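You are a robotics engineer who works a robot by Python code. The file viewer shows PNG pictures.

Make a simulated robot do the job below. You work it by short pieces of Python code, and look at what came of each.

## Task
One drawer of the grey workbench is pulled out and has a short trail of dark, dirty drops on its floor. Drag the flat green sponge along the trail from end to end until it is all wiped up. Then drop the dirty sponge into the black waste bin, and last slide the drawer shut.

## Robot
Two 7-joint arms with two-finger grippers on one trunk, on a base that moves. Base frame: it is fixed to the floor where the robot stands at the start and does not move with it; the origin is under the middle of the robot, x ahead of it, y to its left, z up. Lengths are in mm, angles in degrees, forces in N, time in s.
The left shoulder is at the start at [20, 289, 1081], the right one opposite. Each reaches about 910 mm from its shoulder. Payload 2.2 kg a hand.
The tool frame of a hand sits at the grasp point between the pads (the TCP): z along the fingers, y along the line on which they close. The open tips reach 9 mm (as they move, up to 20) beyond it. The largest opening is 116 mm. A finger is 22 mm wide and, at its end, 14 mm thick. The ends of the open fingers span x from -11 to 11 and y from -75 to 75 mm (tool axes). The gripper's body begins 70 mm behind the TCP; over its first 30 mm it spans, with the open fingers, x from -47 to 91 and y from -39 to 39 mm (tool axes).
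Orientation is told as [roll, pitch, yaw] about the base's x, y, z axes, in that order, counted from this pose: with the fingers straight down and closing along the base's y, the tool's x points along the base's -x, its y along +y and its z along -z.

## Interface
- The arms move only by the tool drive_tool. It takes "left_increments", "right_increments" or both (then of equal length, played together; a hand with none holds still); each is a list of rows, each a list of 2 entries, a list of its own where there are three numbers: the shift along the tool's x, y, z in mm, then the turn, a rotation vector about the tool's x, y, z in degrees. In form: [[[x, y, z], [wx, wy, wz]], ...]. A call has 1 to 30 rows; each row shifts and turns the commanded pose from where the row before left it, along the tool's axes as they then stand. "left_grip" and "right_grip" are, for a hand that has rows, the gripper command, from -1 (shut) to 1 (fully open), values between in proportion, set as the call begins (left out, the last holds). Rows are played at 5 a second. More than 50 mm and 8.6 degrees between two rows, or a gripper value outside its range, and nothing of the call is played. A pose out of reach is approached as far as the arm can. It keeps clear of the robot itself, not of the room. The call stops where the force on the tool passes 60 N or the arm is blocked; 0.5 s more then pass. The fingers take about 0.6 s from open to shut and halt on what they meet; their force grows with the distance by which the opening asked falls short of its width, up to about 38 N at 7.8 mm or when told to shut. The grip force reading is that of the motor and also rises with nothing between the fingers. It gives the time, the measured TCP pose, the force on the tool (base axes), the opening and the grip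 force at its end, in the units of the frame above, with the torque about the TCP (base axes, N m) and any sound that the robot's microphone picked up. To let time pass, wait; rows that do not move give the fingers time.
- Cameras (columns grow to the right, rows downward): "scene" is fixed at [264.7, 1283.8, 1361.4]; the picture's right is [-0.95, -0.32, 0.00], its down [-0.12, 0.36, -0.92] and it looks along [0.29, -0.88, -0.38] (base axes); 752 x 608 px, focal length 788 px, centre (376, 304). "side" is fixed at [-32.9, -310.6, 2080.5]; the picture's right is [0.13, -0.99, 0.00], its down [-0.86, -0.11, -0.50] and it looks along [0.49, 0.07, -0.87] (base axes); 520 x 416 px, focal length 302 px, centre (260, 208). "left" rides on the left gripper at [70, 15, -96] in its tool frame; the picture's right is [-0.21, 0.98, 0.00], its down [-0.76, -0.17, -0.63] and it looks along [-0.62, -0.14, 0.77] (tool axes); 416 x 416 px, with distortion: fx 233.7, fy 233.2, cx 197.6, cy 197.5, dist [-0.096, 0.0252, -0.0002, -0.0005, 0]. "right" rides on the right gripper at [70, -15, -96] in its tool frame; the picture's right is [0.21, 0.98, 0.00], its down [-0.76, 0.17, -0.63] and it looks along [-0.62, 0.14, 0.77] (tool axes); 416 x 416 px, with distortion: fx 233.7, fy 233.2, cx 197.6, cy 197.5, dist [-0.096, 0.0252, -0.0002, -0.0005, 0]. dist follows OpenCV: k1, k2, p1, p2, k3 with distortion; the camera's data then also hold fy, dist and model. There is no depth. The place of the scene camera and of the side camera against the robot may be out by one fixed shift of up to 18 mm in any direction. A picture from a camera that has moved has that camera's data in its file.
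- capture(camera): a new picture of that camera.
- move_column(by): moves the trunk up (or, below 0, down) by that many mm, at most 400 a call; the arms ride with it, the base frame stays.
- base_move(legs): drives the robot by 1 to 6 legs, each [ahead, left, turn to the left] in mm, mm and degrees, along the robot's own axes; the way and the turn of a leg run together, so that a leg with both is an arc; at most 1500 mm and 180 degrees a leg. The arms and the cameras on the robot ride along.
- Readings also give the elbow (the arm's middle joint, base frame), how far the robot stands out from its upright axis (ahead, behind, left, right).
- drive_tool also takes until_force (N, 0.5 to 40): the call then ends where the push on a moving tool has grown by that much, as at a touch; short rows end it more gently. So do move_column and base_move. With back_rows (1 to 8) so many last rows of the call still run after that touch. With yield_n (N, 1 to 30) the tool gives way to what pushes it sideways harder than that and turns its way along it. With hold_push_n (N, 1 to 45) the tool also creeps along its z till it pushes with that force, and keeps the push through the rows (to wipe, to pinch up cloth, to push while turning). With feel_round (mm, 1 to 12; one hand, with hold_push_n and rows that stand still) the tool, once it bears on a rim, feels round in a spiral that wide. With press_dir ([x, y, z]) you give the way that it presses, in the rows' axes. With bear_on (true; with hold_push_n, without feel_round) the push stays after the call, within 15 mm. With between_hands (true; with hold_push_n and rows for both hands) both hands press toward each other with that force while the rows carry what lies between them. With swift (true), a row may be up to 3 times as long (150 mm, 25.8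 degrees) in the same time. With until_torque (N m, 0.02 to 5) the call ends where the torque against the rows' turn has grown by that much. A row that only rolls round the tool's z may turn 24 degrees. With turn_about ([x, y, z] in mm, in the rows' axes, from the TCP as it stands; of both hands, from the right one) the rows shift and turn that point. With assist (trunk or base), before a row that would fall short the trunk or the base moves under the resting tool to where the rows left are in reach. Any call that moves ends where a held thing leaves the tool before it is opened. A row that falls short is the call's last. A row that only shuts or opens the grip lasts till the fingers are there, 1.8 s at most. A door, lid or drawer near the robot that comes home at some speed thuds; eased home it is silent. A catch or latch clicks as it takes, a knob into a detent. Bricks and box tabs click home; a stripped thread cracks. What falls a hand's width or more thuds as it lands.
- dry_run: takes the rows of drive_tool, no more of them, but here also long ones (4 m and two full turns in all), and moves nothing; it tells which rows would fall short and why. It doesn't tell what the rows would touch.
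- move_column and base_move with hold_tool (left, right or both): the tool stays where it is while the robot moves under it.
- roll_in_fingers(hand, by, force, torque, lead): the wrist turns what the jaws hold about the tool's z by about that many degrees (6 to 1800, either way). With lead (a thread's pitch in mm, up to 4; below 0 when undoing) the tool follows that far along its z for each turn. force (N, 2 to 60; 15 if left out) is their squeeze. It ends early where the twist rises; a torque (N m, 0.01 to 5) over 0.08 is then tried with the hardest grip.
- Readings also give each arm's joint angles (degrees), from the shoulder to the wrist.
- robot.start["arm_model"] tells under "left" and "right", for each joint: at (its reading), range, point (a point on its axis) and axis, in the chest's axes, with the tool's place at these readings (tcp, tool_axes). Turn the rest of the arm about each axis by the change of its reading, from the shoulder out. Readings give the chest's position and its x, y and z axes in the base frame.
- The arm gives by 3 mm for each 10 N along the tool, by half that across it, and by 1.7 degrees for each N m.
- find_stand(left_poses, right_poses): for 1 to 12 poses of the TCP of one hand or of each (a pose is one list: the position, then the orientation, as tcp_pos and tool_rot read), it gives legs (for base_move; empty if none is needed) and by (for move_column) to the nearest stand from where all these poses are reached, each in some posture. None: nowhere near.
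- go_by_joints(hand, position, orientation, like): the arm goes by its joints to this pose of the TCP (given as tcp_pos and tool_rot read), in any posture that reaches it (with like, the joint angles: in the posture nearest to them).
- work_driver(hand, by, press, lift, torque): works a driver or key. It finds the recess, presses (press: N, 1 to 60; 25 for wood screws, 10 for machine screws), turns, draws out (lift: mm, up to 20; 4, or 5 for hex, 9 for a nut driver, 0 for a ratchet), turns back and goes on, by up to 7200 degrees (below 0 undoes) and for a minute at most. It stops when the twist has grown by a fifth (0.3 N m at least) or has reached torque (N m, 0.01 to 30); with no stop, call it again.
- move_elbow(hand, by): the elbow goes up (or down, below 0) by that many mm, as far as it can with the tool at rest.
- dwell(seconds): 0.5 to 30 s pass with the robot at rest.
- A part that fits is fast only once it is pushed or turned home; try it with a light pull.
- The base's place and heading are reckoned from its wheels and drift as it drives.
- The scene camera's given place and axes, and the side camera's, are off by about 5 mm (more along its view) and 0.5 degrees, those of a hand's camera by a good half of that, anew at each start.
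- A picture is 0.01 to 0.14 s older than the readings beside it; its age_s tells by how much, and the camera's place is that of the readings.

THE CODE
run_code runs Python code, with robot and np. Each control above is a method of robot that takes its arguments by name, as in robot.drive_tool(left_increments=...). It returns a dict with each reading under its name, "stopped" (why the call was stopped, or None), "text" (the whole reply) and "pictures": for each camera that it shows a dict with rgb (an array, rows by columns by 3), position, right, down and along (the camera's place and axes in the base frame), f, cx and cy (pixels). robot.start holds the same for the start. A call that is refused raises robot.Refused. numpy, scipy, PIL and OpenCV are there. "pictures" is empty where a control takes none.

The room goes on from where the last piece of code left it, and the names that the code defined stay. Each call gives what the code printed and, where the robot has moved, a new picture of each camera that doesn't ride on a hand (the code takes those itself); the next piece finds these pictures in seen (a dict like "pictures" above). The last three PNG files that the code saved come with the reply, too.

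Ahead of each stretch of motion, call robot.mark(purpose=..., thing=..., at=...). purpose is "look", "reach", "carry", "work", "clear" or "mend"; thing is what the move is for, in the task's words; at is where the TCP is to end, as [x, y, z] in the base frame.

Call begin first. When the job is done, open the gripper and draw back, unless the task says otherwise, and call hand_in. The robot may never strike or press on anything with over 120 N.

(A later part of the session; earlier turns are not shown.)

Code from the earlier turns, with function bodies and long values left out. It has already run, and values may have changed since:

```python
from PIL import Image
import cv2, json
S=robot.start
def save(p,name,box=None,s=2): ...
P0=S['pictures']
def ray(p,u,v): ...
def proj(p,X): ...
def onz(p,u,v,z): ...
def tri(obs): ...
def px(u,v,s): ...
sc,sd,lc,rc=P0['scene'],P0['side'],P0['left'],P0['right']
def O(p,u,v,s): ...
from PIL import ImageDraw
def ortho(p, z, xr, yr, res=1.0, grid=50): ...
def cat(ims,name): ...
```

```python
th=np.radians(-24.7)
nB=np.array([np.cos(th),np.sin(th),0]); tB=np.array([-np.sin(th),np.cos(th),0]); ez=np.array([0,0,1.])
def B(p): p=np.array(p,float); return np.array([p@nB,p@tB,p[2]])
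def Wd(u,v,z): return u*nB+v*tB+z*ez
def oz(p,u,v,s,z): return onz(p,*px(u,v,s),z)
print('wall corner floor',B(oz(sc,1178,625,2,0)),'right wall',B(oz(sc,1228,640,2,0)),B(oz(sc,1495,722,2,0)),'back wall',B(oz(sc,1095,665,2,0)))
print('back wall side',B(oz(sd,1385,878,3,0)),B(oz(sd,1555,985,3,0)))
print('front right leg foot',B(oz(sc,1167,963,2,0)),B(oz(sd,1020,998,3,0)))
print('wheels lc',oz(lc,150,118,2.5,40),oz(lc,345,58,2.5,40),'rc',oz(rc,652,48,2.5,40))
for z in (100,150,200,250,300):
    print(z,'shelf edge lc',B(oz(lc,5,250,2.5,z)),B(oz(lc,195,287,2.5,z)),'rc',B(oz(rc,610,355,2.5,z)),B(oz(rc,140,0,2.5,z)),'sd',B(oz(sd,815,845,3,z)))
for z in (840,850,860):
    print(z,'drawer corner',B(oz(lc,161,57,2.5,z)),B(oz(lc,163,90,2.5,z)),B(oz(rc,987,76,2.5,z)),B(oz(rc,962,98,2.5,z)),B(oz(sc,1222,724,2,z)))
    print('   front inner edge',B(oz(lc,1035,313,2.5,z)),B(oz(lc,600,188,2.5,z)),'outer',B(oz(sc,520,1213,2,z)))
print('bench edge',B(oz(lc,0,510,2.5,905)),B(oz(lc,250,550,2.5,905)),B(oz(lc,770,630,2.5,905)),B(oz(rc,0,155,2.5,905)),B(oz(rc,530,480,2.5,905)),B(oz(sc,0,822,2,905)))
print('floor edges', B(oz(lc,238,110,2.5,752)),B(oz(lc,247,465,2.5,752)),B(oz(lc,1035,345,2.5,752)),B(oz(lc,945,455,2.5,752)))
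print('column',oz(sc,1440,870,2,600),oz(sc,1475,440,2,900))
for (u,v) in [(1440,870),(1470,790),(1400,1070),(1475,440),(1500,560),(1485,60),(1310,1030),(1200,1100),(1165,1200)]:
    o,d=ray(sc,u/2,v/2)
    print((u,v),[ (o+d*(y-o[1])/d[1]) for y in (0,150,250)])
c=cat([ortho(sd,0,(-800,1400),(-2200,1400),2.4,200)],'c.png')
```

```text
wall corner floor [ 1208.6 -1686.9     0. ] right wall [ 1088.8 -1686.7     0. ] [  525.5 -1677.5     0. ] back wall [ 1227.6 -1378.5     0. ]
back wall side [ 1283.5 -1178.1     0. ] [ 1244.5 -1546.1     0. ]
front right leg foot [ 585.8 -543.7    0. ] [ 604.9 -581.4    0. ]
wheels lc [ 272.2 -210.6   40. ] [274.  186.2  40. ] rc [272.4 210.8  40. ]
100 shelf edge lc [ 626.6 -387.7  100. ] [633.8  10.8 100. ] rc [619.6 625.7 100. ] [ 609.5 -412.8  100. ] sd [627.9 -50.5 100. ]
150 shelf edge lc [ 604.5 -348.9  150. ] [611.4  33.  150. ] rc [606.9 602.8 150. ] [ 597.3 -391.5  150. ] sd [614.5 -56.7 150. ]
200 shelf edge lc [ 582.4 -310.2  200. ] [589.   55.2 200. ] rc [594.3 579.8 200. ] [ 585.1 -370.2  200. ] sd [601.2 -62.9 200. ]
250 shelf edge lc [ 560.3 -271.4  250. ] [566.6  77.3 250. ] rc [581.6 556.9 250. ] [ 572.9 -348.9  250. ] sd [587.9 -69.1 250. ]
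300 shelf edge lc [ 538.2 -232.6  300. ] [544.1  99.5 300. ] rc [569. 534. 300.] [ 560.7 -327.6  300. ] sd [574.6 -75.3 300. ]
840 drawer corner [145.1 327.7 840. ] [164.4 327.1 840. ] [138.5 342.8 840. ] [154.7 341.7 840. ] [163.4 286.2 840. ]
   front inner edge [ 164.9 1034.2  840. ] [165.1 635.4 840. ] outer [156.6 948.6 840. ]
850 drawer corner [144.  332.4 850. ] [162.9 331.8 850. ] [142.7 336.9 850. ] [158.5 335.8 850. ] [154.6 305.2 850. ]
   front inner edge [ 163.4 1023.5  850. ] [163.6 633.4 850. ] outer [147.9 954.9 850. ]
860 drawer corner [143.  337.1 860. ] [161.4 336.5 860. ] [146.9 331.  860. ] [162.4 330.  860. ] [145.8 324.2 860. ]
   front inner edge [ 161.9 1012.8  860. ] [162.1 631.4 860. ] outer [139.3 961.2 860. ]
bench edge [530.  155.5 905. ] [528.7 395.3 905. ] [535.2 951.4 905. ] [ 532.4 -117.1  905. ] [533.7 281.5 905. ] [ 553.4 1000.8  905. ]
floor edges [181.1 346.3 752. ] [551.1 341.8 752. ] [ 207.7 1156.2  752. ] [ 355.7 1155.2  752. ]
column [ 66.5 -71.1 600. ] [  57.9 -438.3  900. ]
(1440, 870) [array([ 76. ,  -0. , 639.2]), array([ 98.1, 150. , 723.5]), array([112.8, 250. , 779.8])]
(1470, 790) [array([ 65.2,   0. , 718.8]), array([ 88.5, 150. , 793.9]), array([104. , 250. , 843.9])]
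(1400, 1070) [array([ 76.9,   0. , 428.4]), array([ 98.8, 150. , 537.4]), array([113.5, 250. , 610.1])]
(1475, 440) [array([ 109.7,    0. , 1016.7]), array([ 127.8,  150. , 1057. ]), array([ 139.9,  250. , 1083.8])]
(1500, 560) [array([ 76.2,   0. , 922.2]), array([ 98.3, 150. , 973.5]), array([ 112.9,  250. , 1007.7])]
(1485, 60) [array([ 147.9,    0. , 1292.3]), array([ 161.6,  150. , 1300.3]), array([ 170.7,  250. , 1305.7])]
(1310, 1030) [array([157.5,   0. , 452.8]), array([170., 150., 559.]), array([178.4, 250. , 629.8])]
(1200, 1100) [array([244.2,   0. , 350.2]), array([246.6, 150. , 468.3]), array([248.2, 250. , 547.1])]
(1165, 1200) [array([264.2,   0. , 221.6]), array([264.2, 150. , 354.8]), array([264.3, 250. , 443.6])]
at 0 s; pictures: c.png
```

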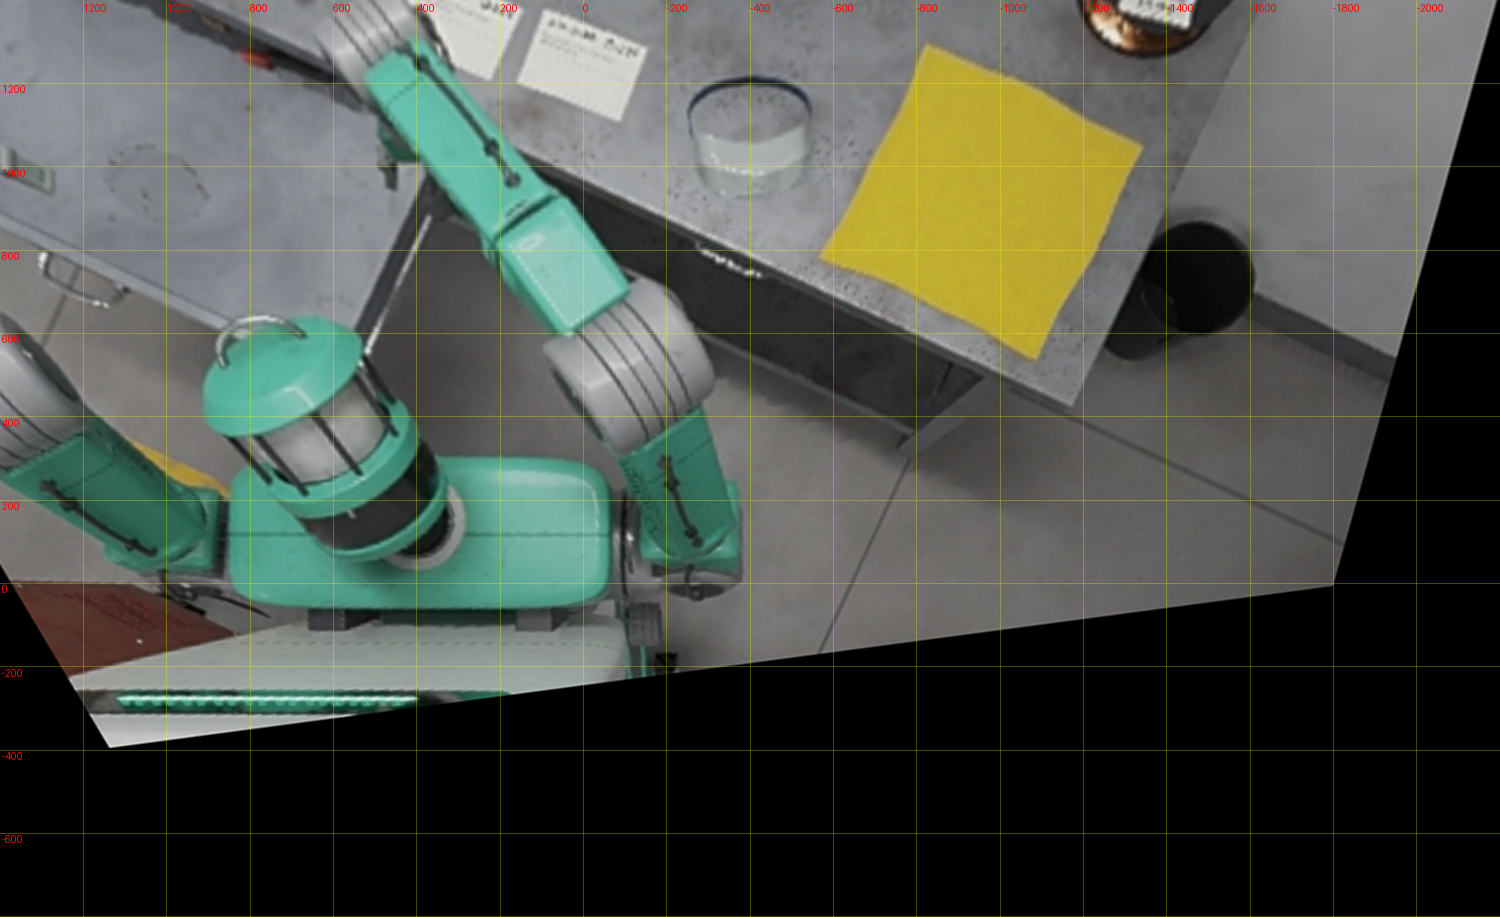

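```python
from scipy.spatial.transform import Rotation as Rot, Slerp
R0=np.diag([-1.,1,-1])
def RR(rpy): return Rot.from_euler('xyz',rpy,degrees=True).as_matrix()@R0
def RPY(R): return Rot.from_matrix(R@R0.T).as_euler('xyz',degrees=True)
def Rz(a): return Rot.from_euler('z',a,degrees=True).as_matrix()
def pose(r,h='left'): return np.array(r[h+'_tcp_pos'],float),RR(r[h+'_tool_rot'])
def rows_from(p,R,poses):
    rows=[]
    for q,Q in poses:
        rows.append([[float(a) for a in R.T@(np.array(q)-p)],[float(a) for a in Rot.from_matrix(R.T@Q).as_rotvec(degrees=True)]]); p,R=np.array(q,float),Q
    return rows
def prof(n):
    s=np.arange(1,n+1)/n
    return s-np.sin(2*np.pi*s)/(2*np.pi)*0.6
def line(p,R,q,Q,step=30,ang=5,n=None):
    q=np.array(q,float); rv=Rot.from_matrix(R.T@Q).as_rotvec()
    if n is None: n=max(1,int(np.ceil(max(np.linalg.norm(q-p)/step,np.degrees(np.linalg.norm(rv))/ang))))
    return [(p+(q-p)*s,R@Rot.from_rotvec(rv*s).as_matrix()) for s in prof(n)]
def emul(poses,stand,head):
    # poses seen from a future stand, put into the present robot frame
    return [(Rz(-head)@(np.array(q)-stand),Rz(-head)@Q) for q,Q in poses]
stand=Wd(220,30,0); head=-24.7
tg=[(np.array([957,-45,1040.]),RR([0,0,53.5])),(np.array([957,-45,930.]),RR([0,0,53.5])),(np.array([957,-45,1040.]),RR([0,0,53.5])),
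    (Wd(600,500,1020),RR([0,0,100])),(Wd(340,630,900),RR([0,0,155.3])),(Wd(340,630,778),RR([0,0,155.3])),(Wd(340,880,778),RR([0,0,155.3])),(Wd(280,880,778),RR([0,0,155.3])),(Wd(280,620,778),RR([0,0,155.3]))]
p,R=pose(S)
r=robot.dry_run(left_increments=rows_from(p,R,emul(tg,stand,head))); print(r['text'])
r=robot.find_stand(left_poses=[list(map(float,list(q)+list(RPY(Q)))) for q,Q in tg]); print(r['text'])
save(sd,'a.png',(0,270,300,416),5)
```

```text
every row is in reach
legs: [[300.0, -75.0, 0.0], [0.0, 0.0, -30.0]]
by: 0.0
at 0 s; pictures: scene, side, a.png
```

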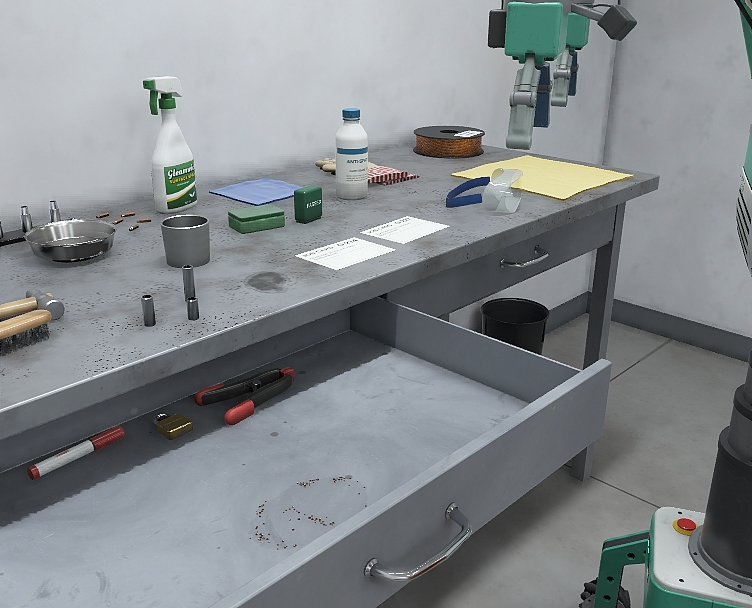

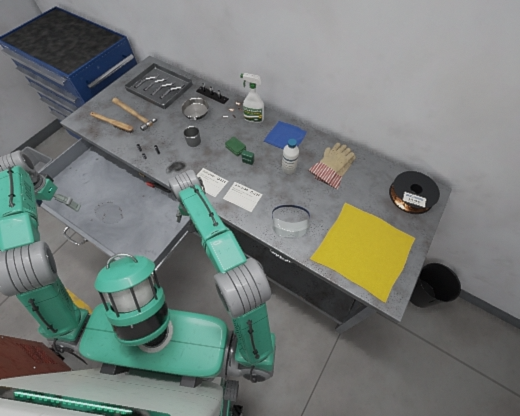

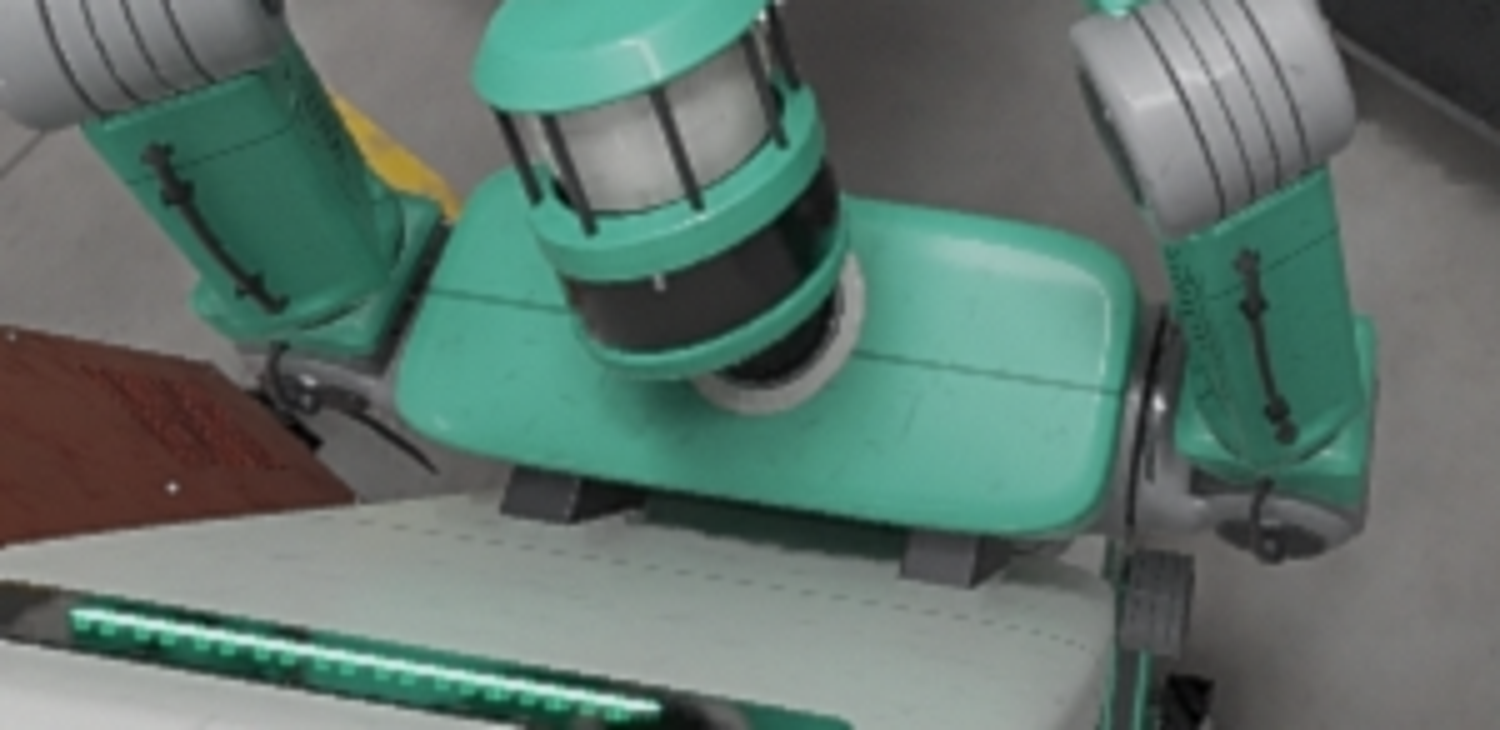

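```python
def leg(cur,tgt):
    x,y,h=cur; X,Y,H=tgt
    d=(Rz(-h)@np.array([X-x,Y-y,0]))[:2]; t=np.radians(H-h)
    if abs(t)>1e-4:
        V=np.array([[np.sin(t),-(1-np.cos(t))],[1-np.cos(t),np.sin(t)]])/t
        d=np.linalg.solve(V,d)
    return [float(d[0]),float(d[1]),float(H-h)]
cur=S['robot x, y, heading']
st=Wd(220,30,0)
lg=leg(cur,(st[0],st[1],-24.7)); print(lg)
robot.mark(purpose='reach',thing='flat green sponge',at=[957,-45,932])
r=robot.base_move(legs=[lg]); print(r['text']); print(r['pictures'].keys())
r1=r
L1=robot.capture(camera='left')['pictures']['left']; R1=robot.capture(camera='right')['pictures']['right']
save(L1,'l.png',None,2.5); save(R1,'r.png',None,2.5)
```

```text
[223.04013608899683, -17.910448403038796, -24.5]
time_s: 2.1
left_tcp_pos: [741.4, 179.1, 1203.2]
left_tool_rot: [-0.2, 0.2, -24.0]
left_contact_force: [0.9, -0.1, 0.8]
left_torque: [0.0, 0.04, 0.02]
left_width: 114.4
left_gripper_force: 0.1
left_joint angles: [170.0, -11.1, -36.7, 97.0, 15.1, -81.8, -37.7]
left_elbow: [408.3, 109.8, 1430.6]
right_tcp_pos: [561.9, -261.6, 1179.2]
right_tool_rot: [-0.1, 0.2, -24.1]
right_contact_force: [-0.9, 0.5, 0.4]
right_torque: [0.0, 0.03, 0.02]
right_width: 114.3
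right_gripper_force: 0.0
right_joint angles: [166.4, -4.0, 37.0, 88.6, -5.2, -78.2, 38.0]
right_elbow: [232.9, -337.9, 1427.4]
trunk travel left (down, up): [-224.0, 266.0]
robot x, y, heading: [212.0, -63.1, -24.0]
stands out: [455.0, 309.0, 513.0, 351.0]
chest position: [217.5, -64.2, 1080.5]
chest axes: [[0.9132, -0.4075, -0.0036], [0.4075, 0.9132, -0.0015], [0.0039, -0.0001, 1.0]]
dict_keys([])
at 2 s; pictures: scene, side, l.png, r.png
```

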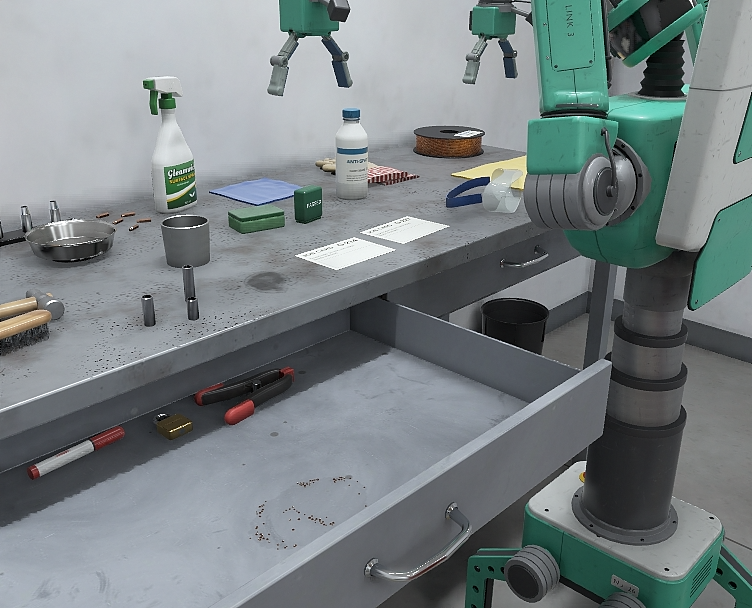

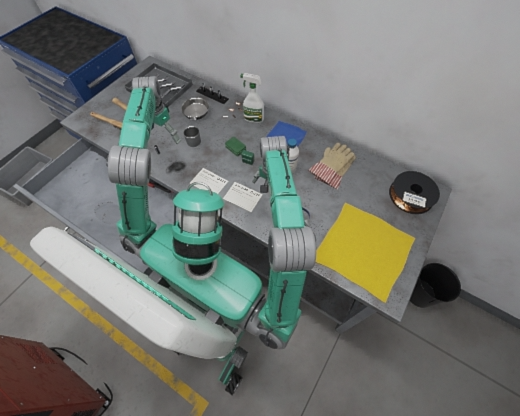

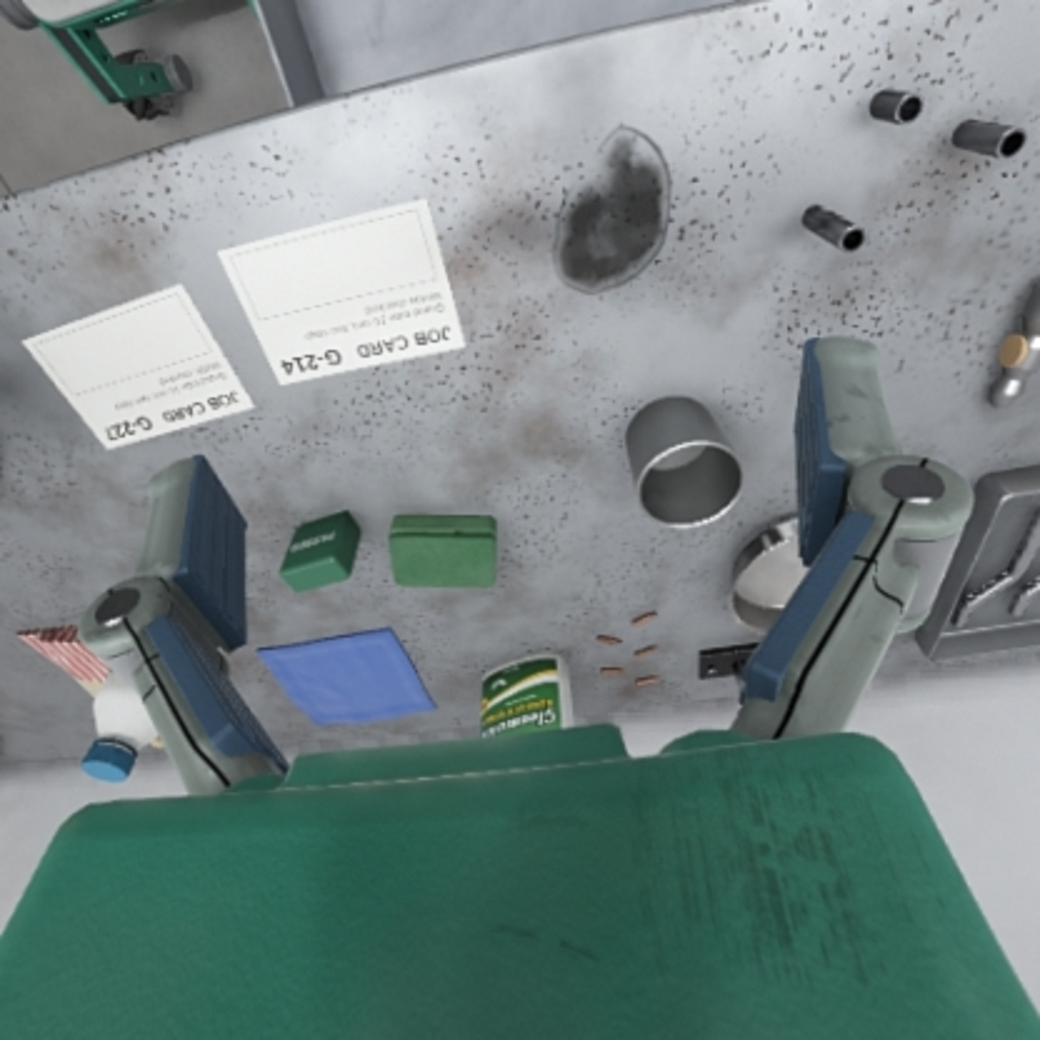

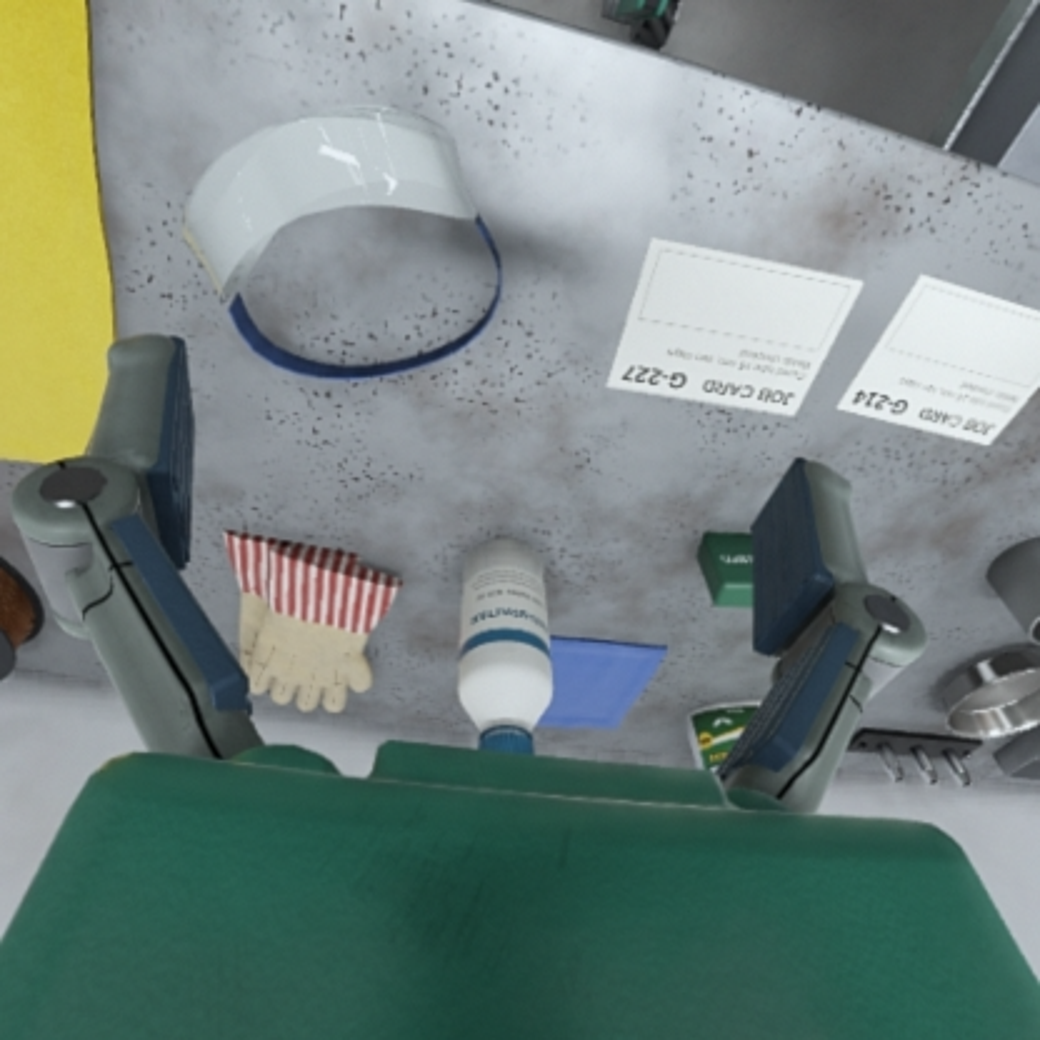

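```python
for a,b in [((22,342),(652,239)),((181,284),(863,281)),((256,407),(796,416)),((107,449),(606,387)),((218,251),(921,275)),((280,384),(837,408))]:
    print(tri([O(L1,*a,2.5),O(R1,*b,2.5)]))
print('old',[oz(rc,*a,2.5,905) for a in [(264,436),(429,517),(376,585),(222,519)]])
cat([ortho(L1,z,(860,1040),(-160,40),0.35,20) for z in (905,933)]+[ortho(rc,933,(860,1040),(-160,40),0.35,20)],'a.png')
# sponge size from the scene picture
def a9(u,v): return (210+u/9-0.5,170+v/9-0.5)
b=[onz(sc,*a9(*q),910) for q in [(172,508),(292,578),(675,508)]]
print(b,np.linalg.norm(b[0]-b[1]),np.linalg.norm(b[2]-b[1]))
for z in (935,938,940,942):
    t=[onz(sc,*a9(*q),z) for q in [(163,374),(287,434),(668,372),(548,312)]];print(z,t)
```

```text
(array([ 609.6, -174.6,  898.6]), [1.0, 1.0])
(array([661.2, -36. , 898.6]), [1.0, 1.0])
(array([760.2, -70.9, 899.7]), [0.6, 0.6])
(array([ 708. , -212.3,  898.3]), [0.0, 0.0])
(array([663.4,   3.5, 898.4]), [0.7, 0.7])
(array([758.5, -39.6, 899.7]), [0.3, 0.3])
old [array([ 604.6, -176.3,  905. ]), array([659. , -40.5, 905. ]), array([754.5, -77.1, 905. ]), array([ 700.4, -215.5,  905. ])]
[array([1012.9,  -34.8,  910. ]), array([964.3,   2.5, 910. ]), array([908.8, -69.8, 910. ])] 61.223681272857675 91.09177337170013
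935 [array([1021.9,  -51.1,  935. ]), array([974.3, -17.9, 935. ]), array([917.6, -87.8, 935. ]), array([ 964.1, -124.4,  935. ])]
938 [array([1016.6,  -41.7,  938. ]), array([969.3,  -8.7, 938. ]), array([913. , -78.2, 938. ]), array([ 959.2, -114.5,  938. ])]
940 [array([1013. ,  -35.5,  940. ]), array([966. ,  -2.6, 940. ]), array([909.9, -71.8, 940. ]), array([ 955.9, -107.9,  940. ])]
942 [array([1009.5,  -29.2,  942. ]), array([962.6,   3.5, 942. ]), array([906.9, -65.3, 942. ]), array([ 952.6, -101.3,  942. ])]
at 2 s; pictures: a.png
```

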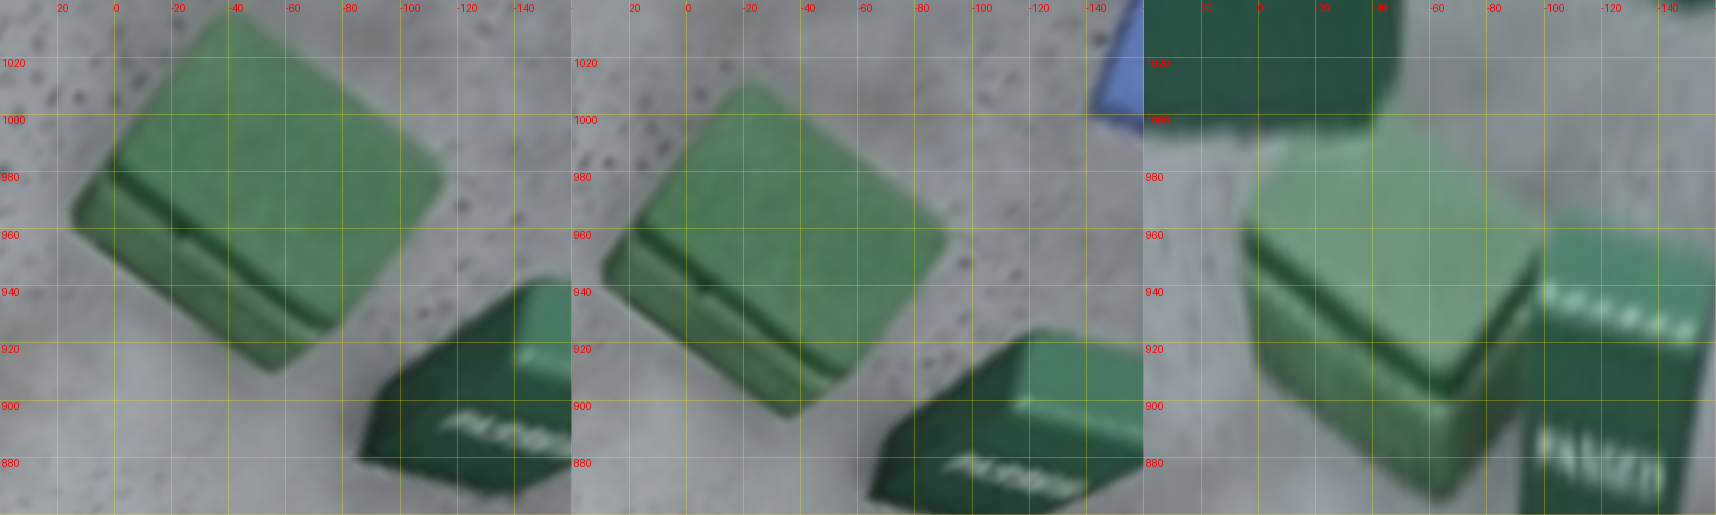

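```python
def brief(r,h='left'):
    print('t',r['time_s'],'stopped',r['stopped'])
    for k in ('tcp_pos','tool_rot','contact_force','torque','width','gripper_force','joint angles','elbow'): print(' ',k,r[h+'_'+k])
    print('  B',B(r[h+'_tcp_pos']),'chest',r['chest position'],'base',r['robot x, y, heading'],r['stands out'])
    for l in r['text'].splitlines():
        if not l.startswith(('left_','right_','time_s','chest','trunk travel','robot x','stands out')): print('  *',l)
def grip(w): return float(w/116*2-1)
p,R=pose(r1)
ps=line(p,R,[962,-39,1010],RR([0,0,54]),step=28,ang=5)
rows=rows_from(p,R,ps); print(len(rows))
d=robot.dry_run(left_increments=rows); print(d['text'])
if 'every row' in d['text']:
    robot.mark(purpose='reach',thing='flat green sponge',at=[962,-39,930])
    r=robot.drive_tool(left_increments=rows,left_grip=grip(98)); brief(r); print(r['pictures'].keys())
    r2=r
    L2=robot.capture(camera='left')['pictures']['left']
    save(L2,'l.png',None,2.5)
    cat([ortho(L2,z,(860,1040),(-160,40),0.35,20) for z in (900,930)]+[ortho(L1,930,(860,1040),(-160,40),0.35,20)],'a.png')
```

```text
16
every row is in reach
t 6.3 stopped None
  tcp_pos [961.1, -39.5, 1012.7]
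  tool_rot [-0.2, -0.2, 53.7]
  contact_force [-1.0, -0.2, -0.2]
  torque [-0.01, 0.03, -0.02]
  width 96.4
  gripper_force 0.1
  joint angles [120.8, -11.1, -36.8, 48.2, 36.6, -81.8, 59.5]
  elbow [622.2, 14.6, 1245.4]
  B [ 889.7  365.7 1012.7] chest [217.7, -64.9, 1079.0] base [211.9, -63.2, -24.0] [739.0, 308.0, 376.0, 352.0]
  * left joints allow a turn about the tool's z of: [250.0, -120.0]
dict_keys([])
at 6 s; pictures: scene, side, l.png, a.png
```

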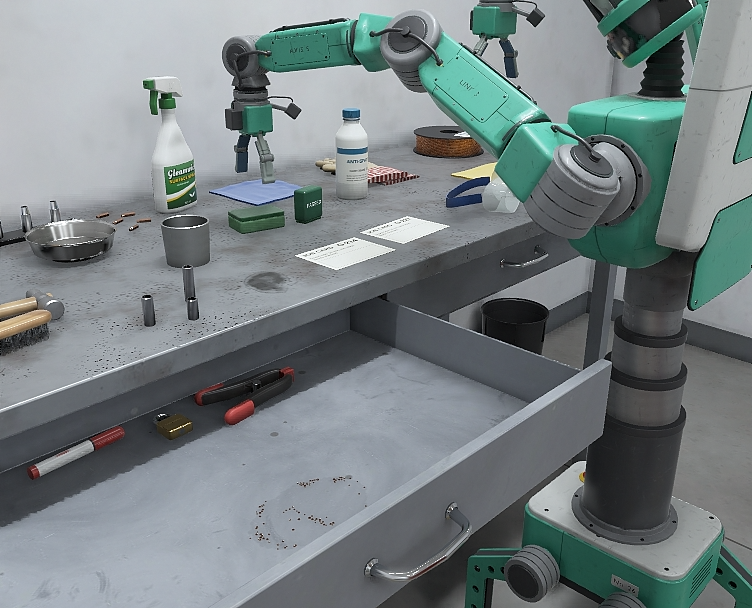

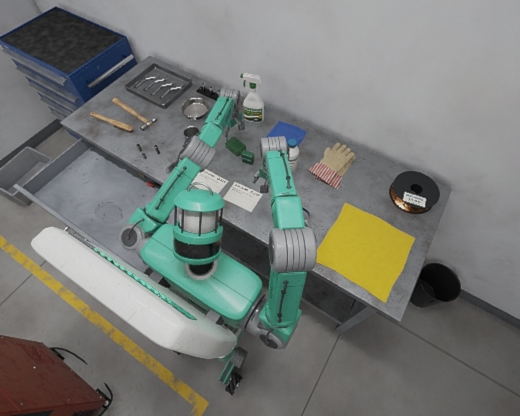

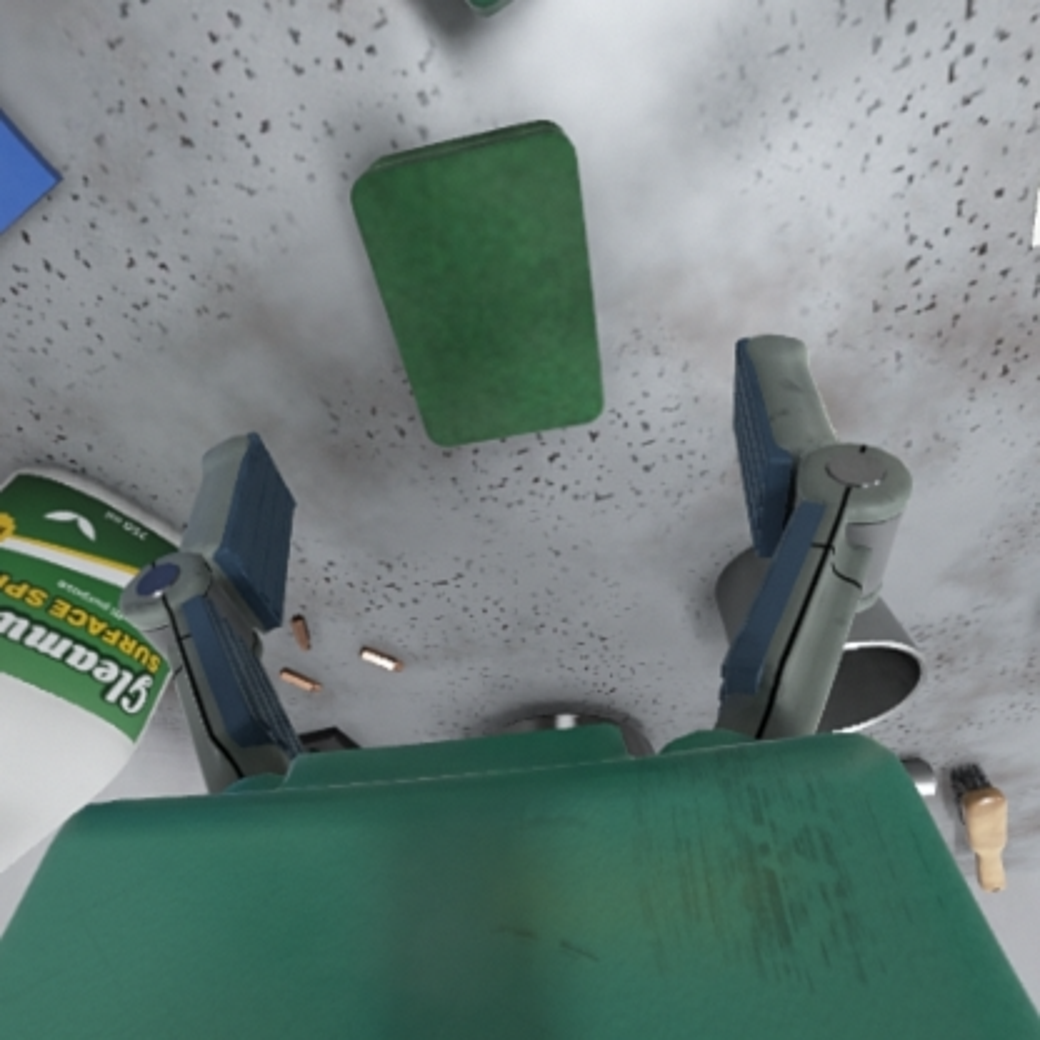

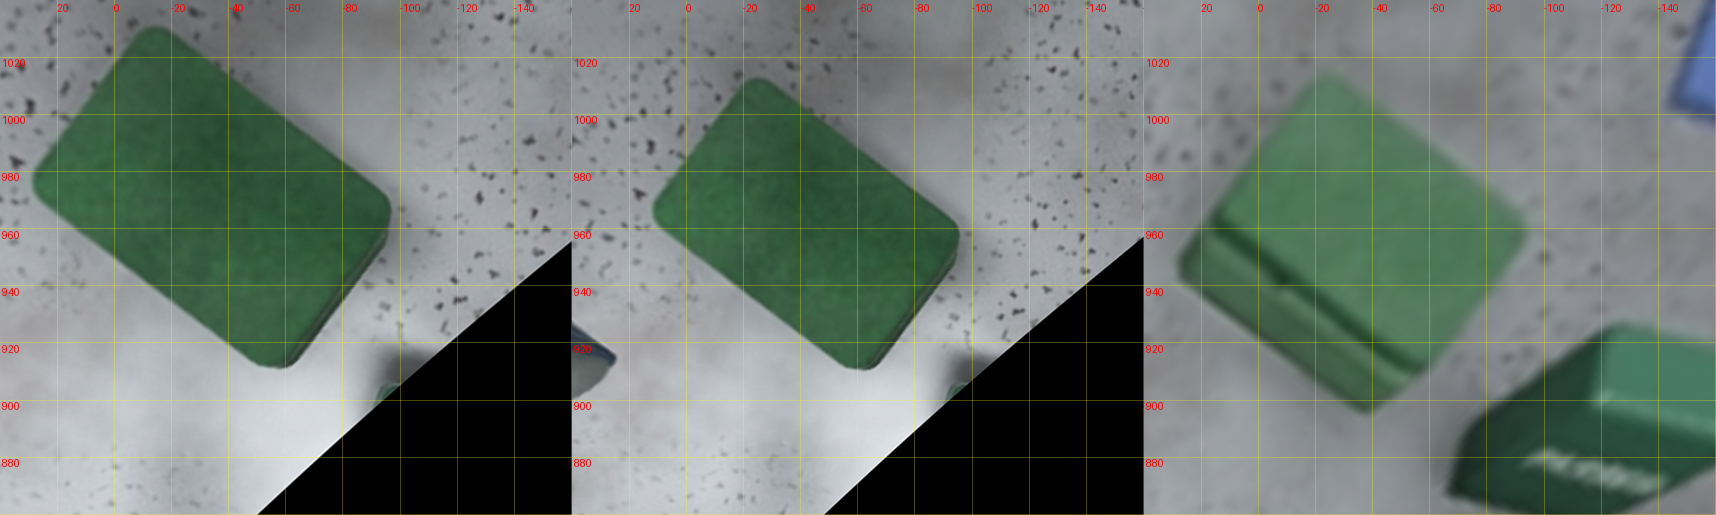

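```python
pc,Rc=np.array([962,-39,1010.]),RR([0,0,54])
pg,Rg=np.array([962.8,-41.3,926.5]),RR([0,0,53.4])
robot.mark(purpose='reach',thing='flat green sponge',at=[962,-42,928])
r=robot.drive_tool(left_increments=rows_from(pc,Rc,line(pc,Rc,pg,Rg,n=6))); brief(r)
if not r['stopped'] and abs(r['left_tcp_pos'][2]-928)<4:
    r=robot.drive_tool(left_increments=[[[0,0,0],[0,0,0]]],left_grip=grip(52)); brief(r)
r3=r
L3=robot.capture(camera='left')['pictures']['left']
save(L3,'l.png',None,2.5)
s3=robot.capture(camera='scene')['pictures']['scene']
save(s3,'a.png',(200,150,340,250),8)
```

```text
t 7.9 stopped None
  tcp_pos [962.6, -41.2, 928.6]
  tool_rot [-0.1, -0.2, 53.3]
  contact_force [0.7, -0.3, 0.0]
  torque [0.05, 0.0, -0.03]
  width 96.4
  gripper_force 0.0
  joint angles [115.5, -12.4, -36.2, 53.3, 39.3, -72.9, 56.9]
  elbow [627.9, 0.5, 1214.2]
  B [891.7 364.8 928.6] chest [217.3, -65.2, 1080.8] base [211.9, -63.2, -24.0] [741.0, 308.0, 375.0, 351.0]
  * left joints allow a turn about the tool's z of: [260.0, -120.0]
t 9.1 stopped None
  tcp_pos [961.6, -41.1, 929.2]
  tool_rot [0.1, 0.1, 53.3]
  contact_force [0.6, -0.1, 1.0]
  torque [0.01, 0.02, 0.0]
  width 51.8
  gripper_force 4.5
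  joint angles [115.6, -12.4, -36.2, 53.3, 39.3, -73.1, 56.9]
  elbow [627.9, 0.5, 1214.2]
  B [890.8 364.5 929.2] chest [217.2, -65.3, 1080.8] base [211.9, -63.2, -24.0] [725.0, 308.0, 376.0, 352.0]
  * left joints allow a turn about the tool's z of: [260.0, -120.0]
at 9 s; pictures: scene, side, l.png, a.png
```

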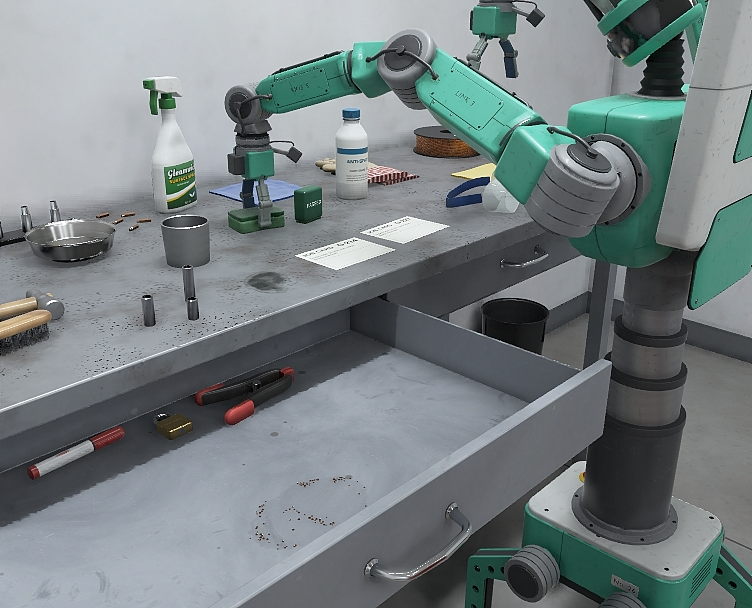

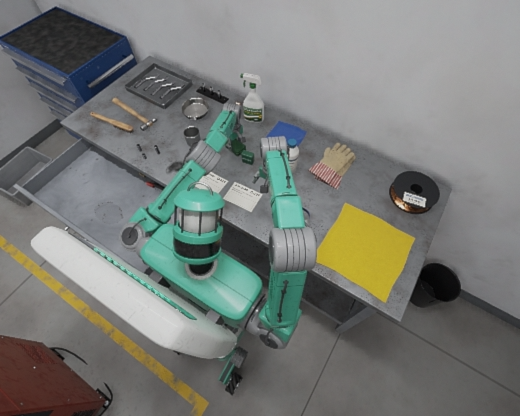

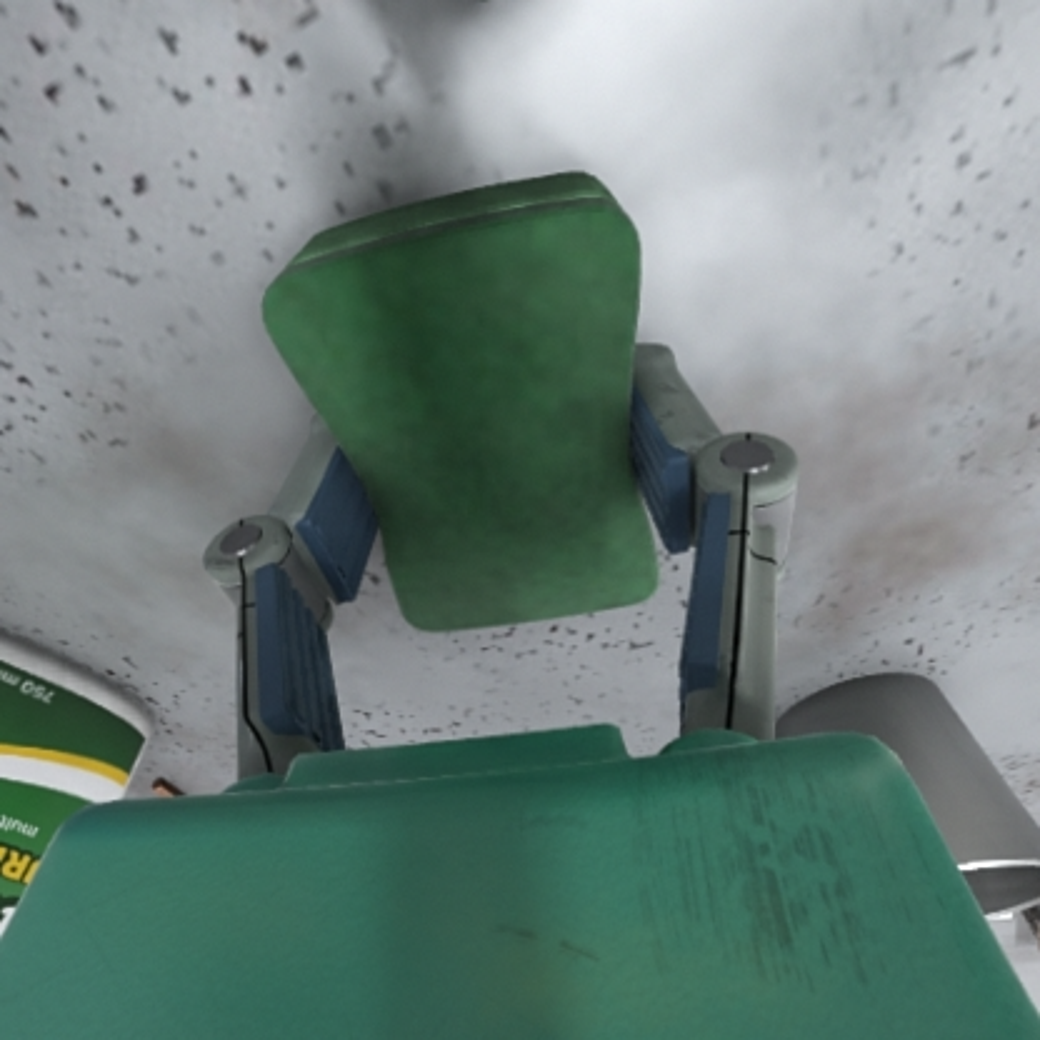

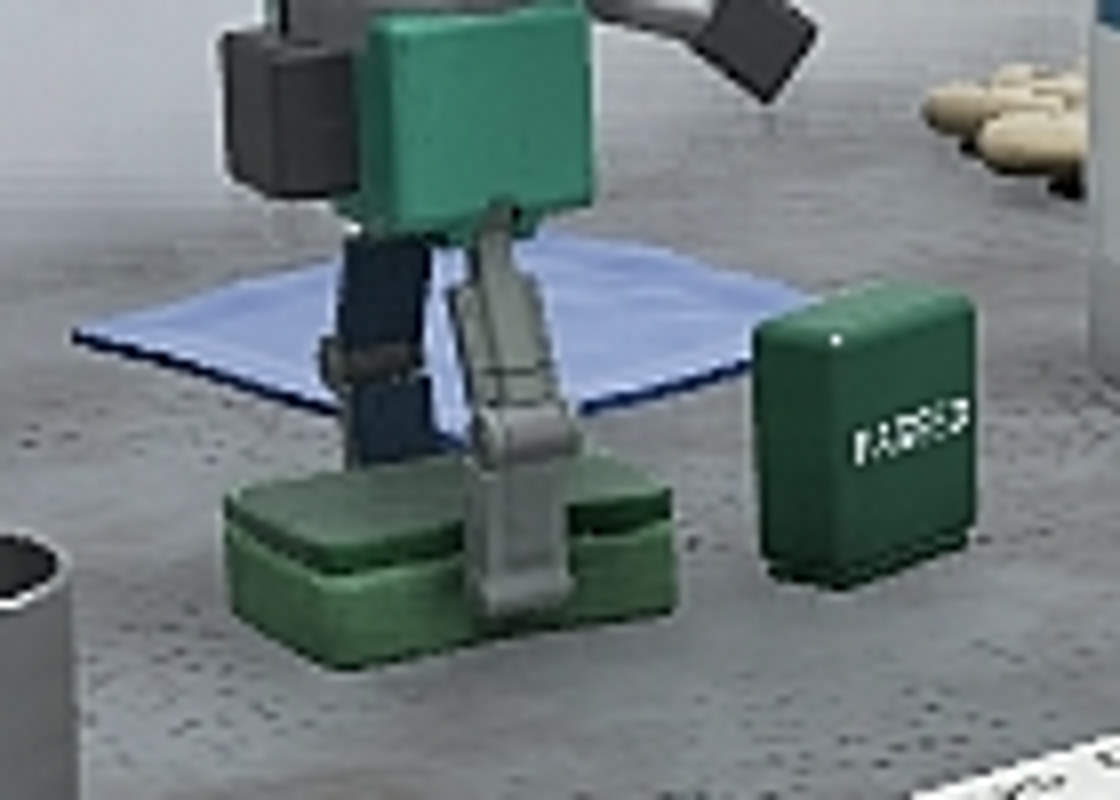

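```python
r=robot.drive_tool(left_increments=[[[0,0,0],[0,0,0]]],left_grip=grip(36)); brief(r)
r3=r
L3=robot.capture(camera='left')['pictures']['left']
save(L3,'l.png',None,2.5)
s3=robot.capture(camera='scene')['pictures']['scene']
save(s3,'a.png',(200,150,340,250),8)
```

```text
t 10.1 stopped None
  tcp_pos [961.3, -41.0, 929.4]
  tool_rot [-0.1, -0.3, 53.2]
  contact_force [0.2, 1.0, 1.0]
  torque [0.02, -0.01, 0.0]
  width 36.4
  gripper_force 8.6
  joint angles [115.8, -12.6, -36.2, 53.7, 39.3, -72.7, 56.8]
  elbow [628.2, 2.2, 1215.8]
  B [890.5 364.4 929.4] chest [217.0, -65.3, 1080.8] base [211.9, -63.2, -24.0] [724.0, 308.0, 375.0, 352.0]
  * left joints allow a turn about the tool's z of: [260.0, -120.0]
at 10 s; pictures: scene, side, l.png, a.png
```

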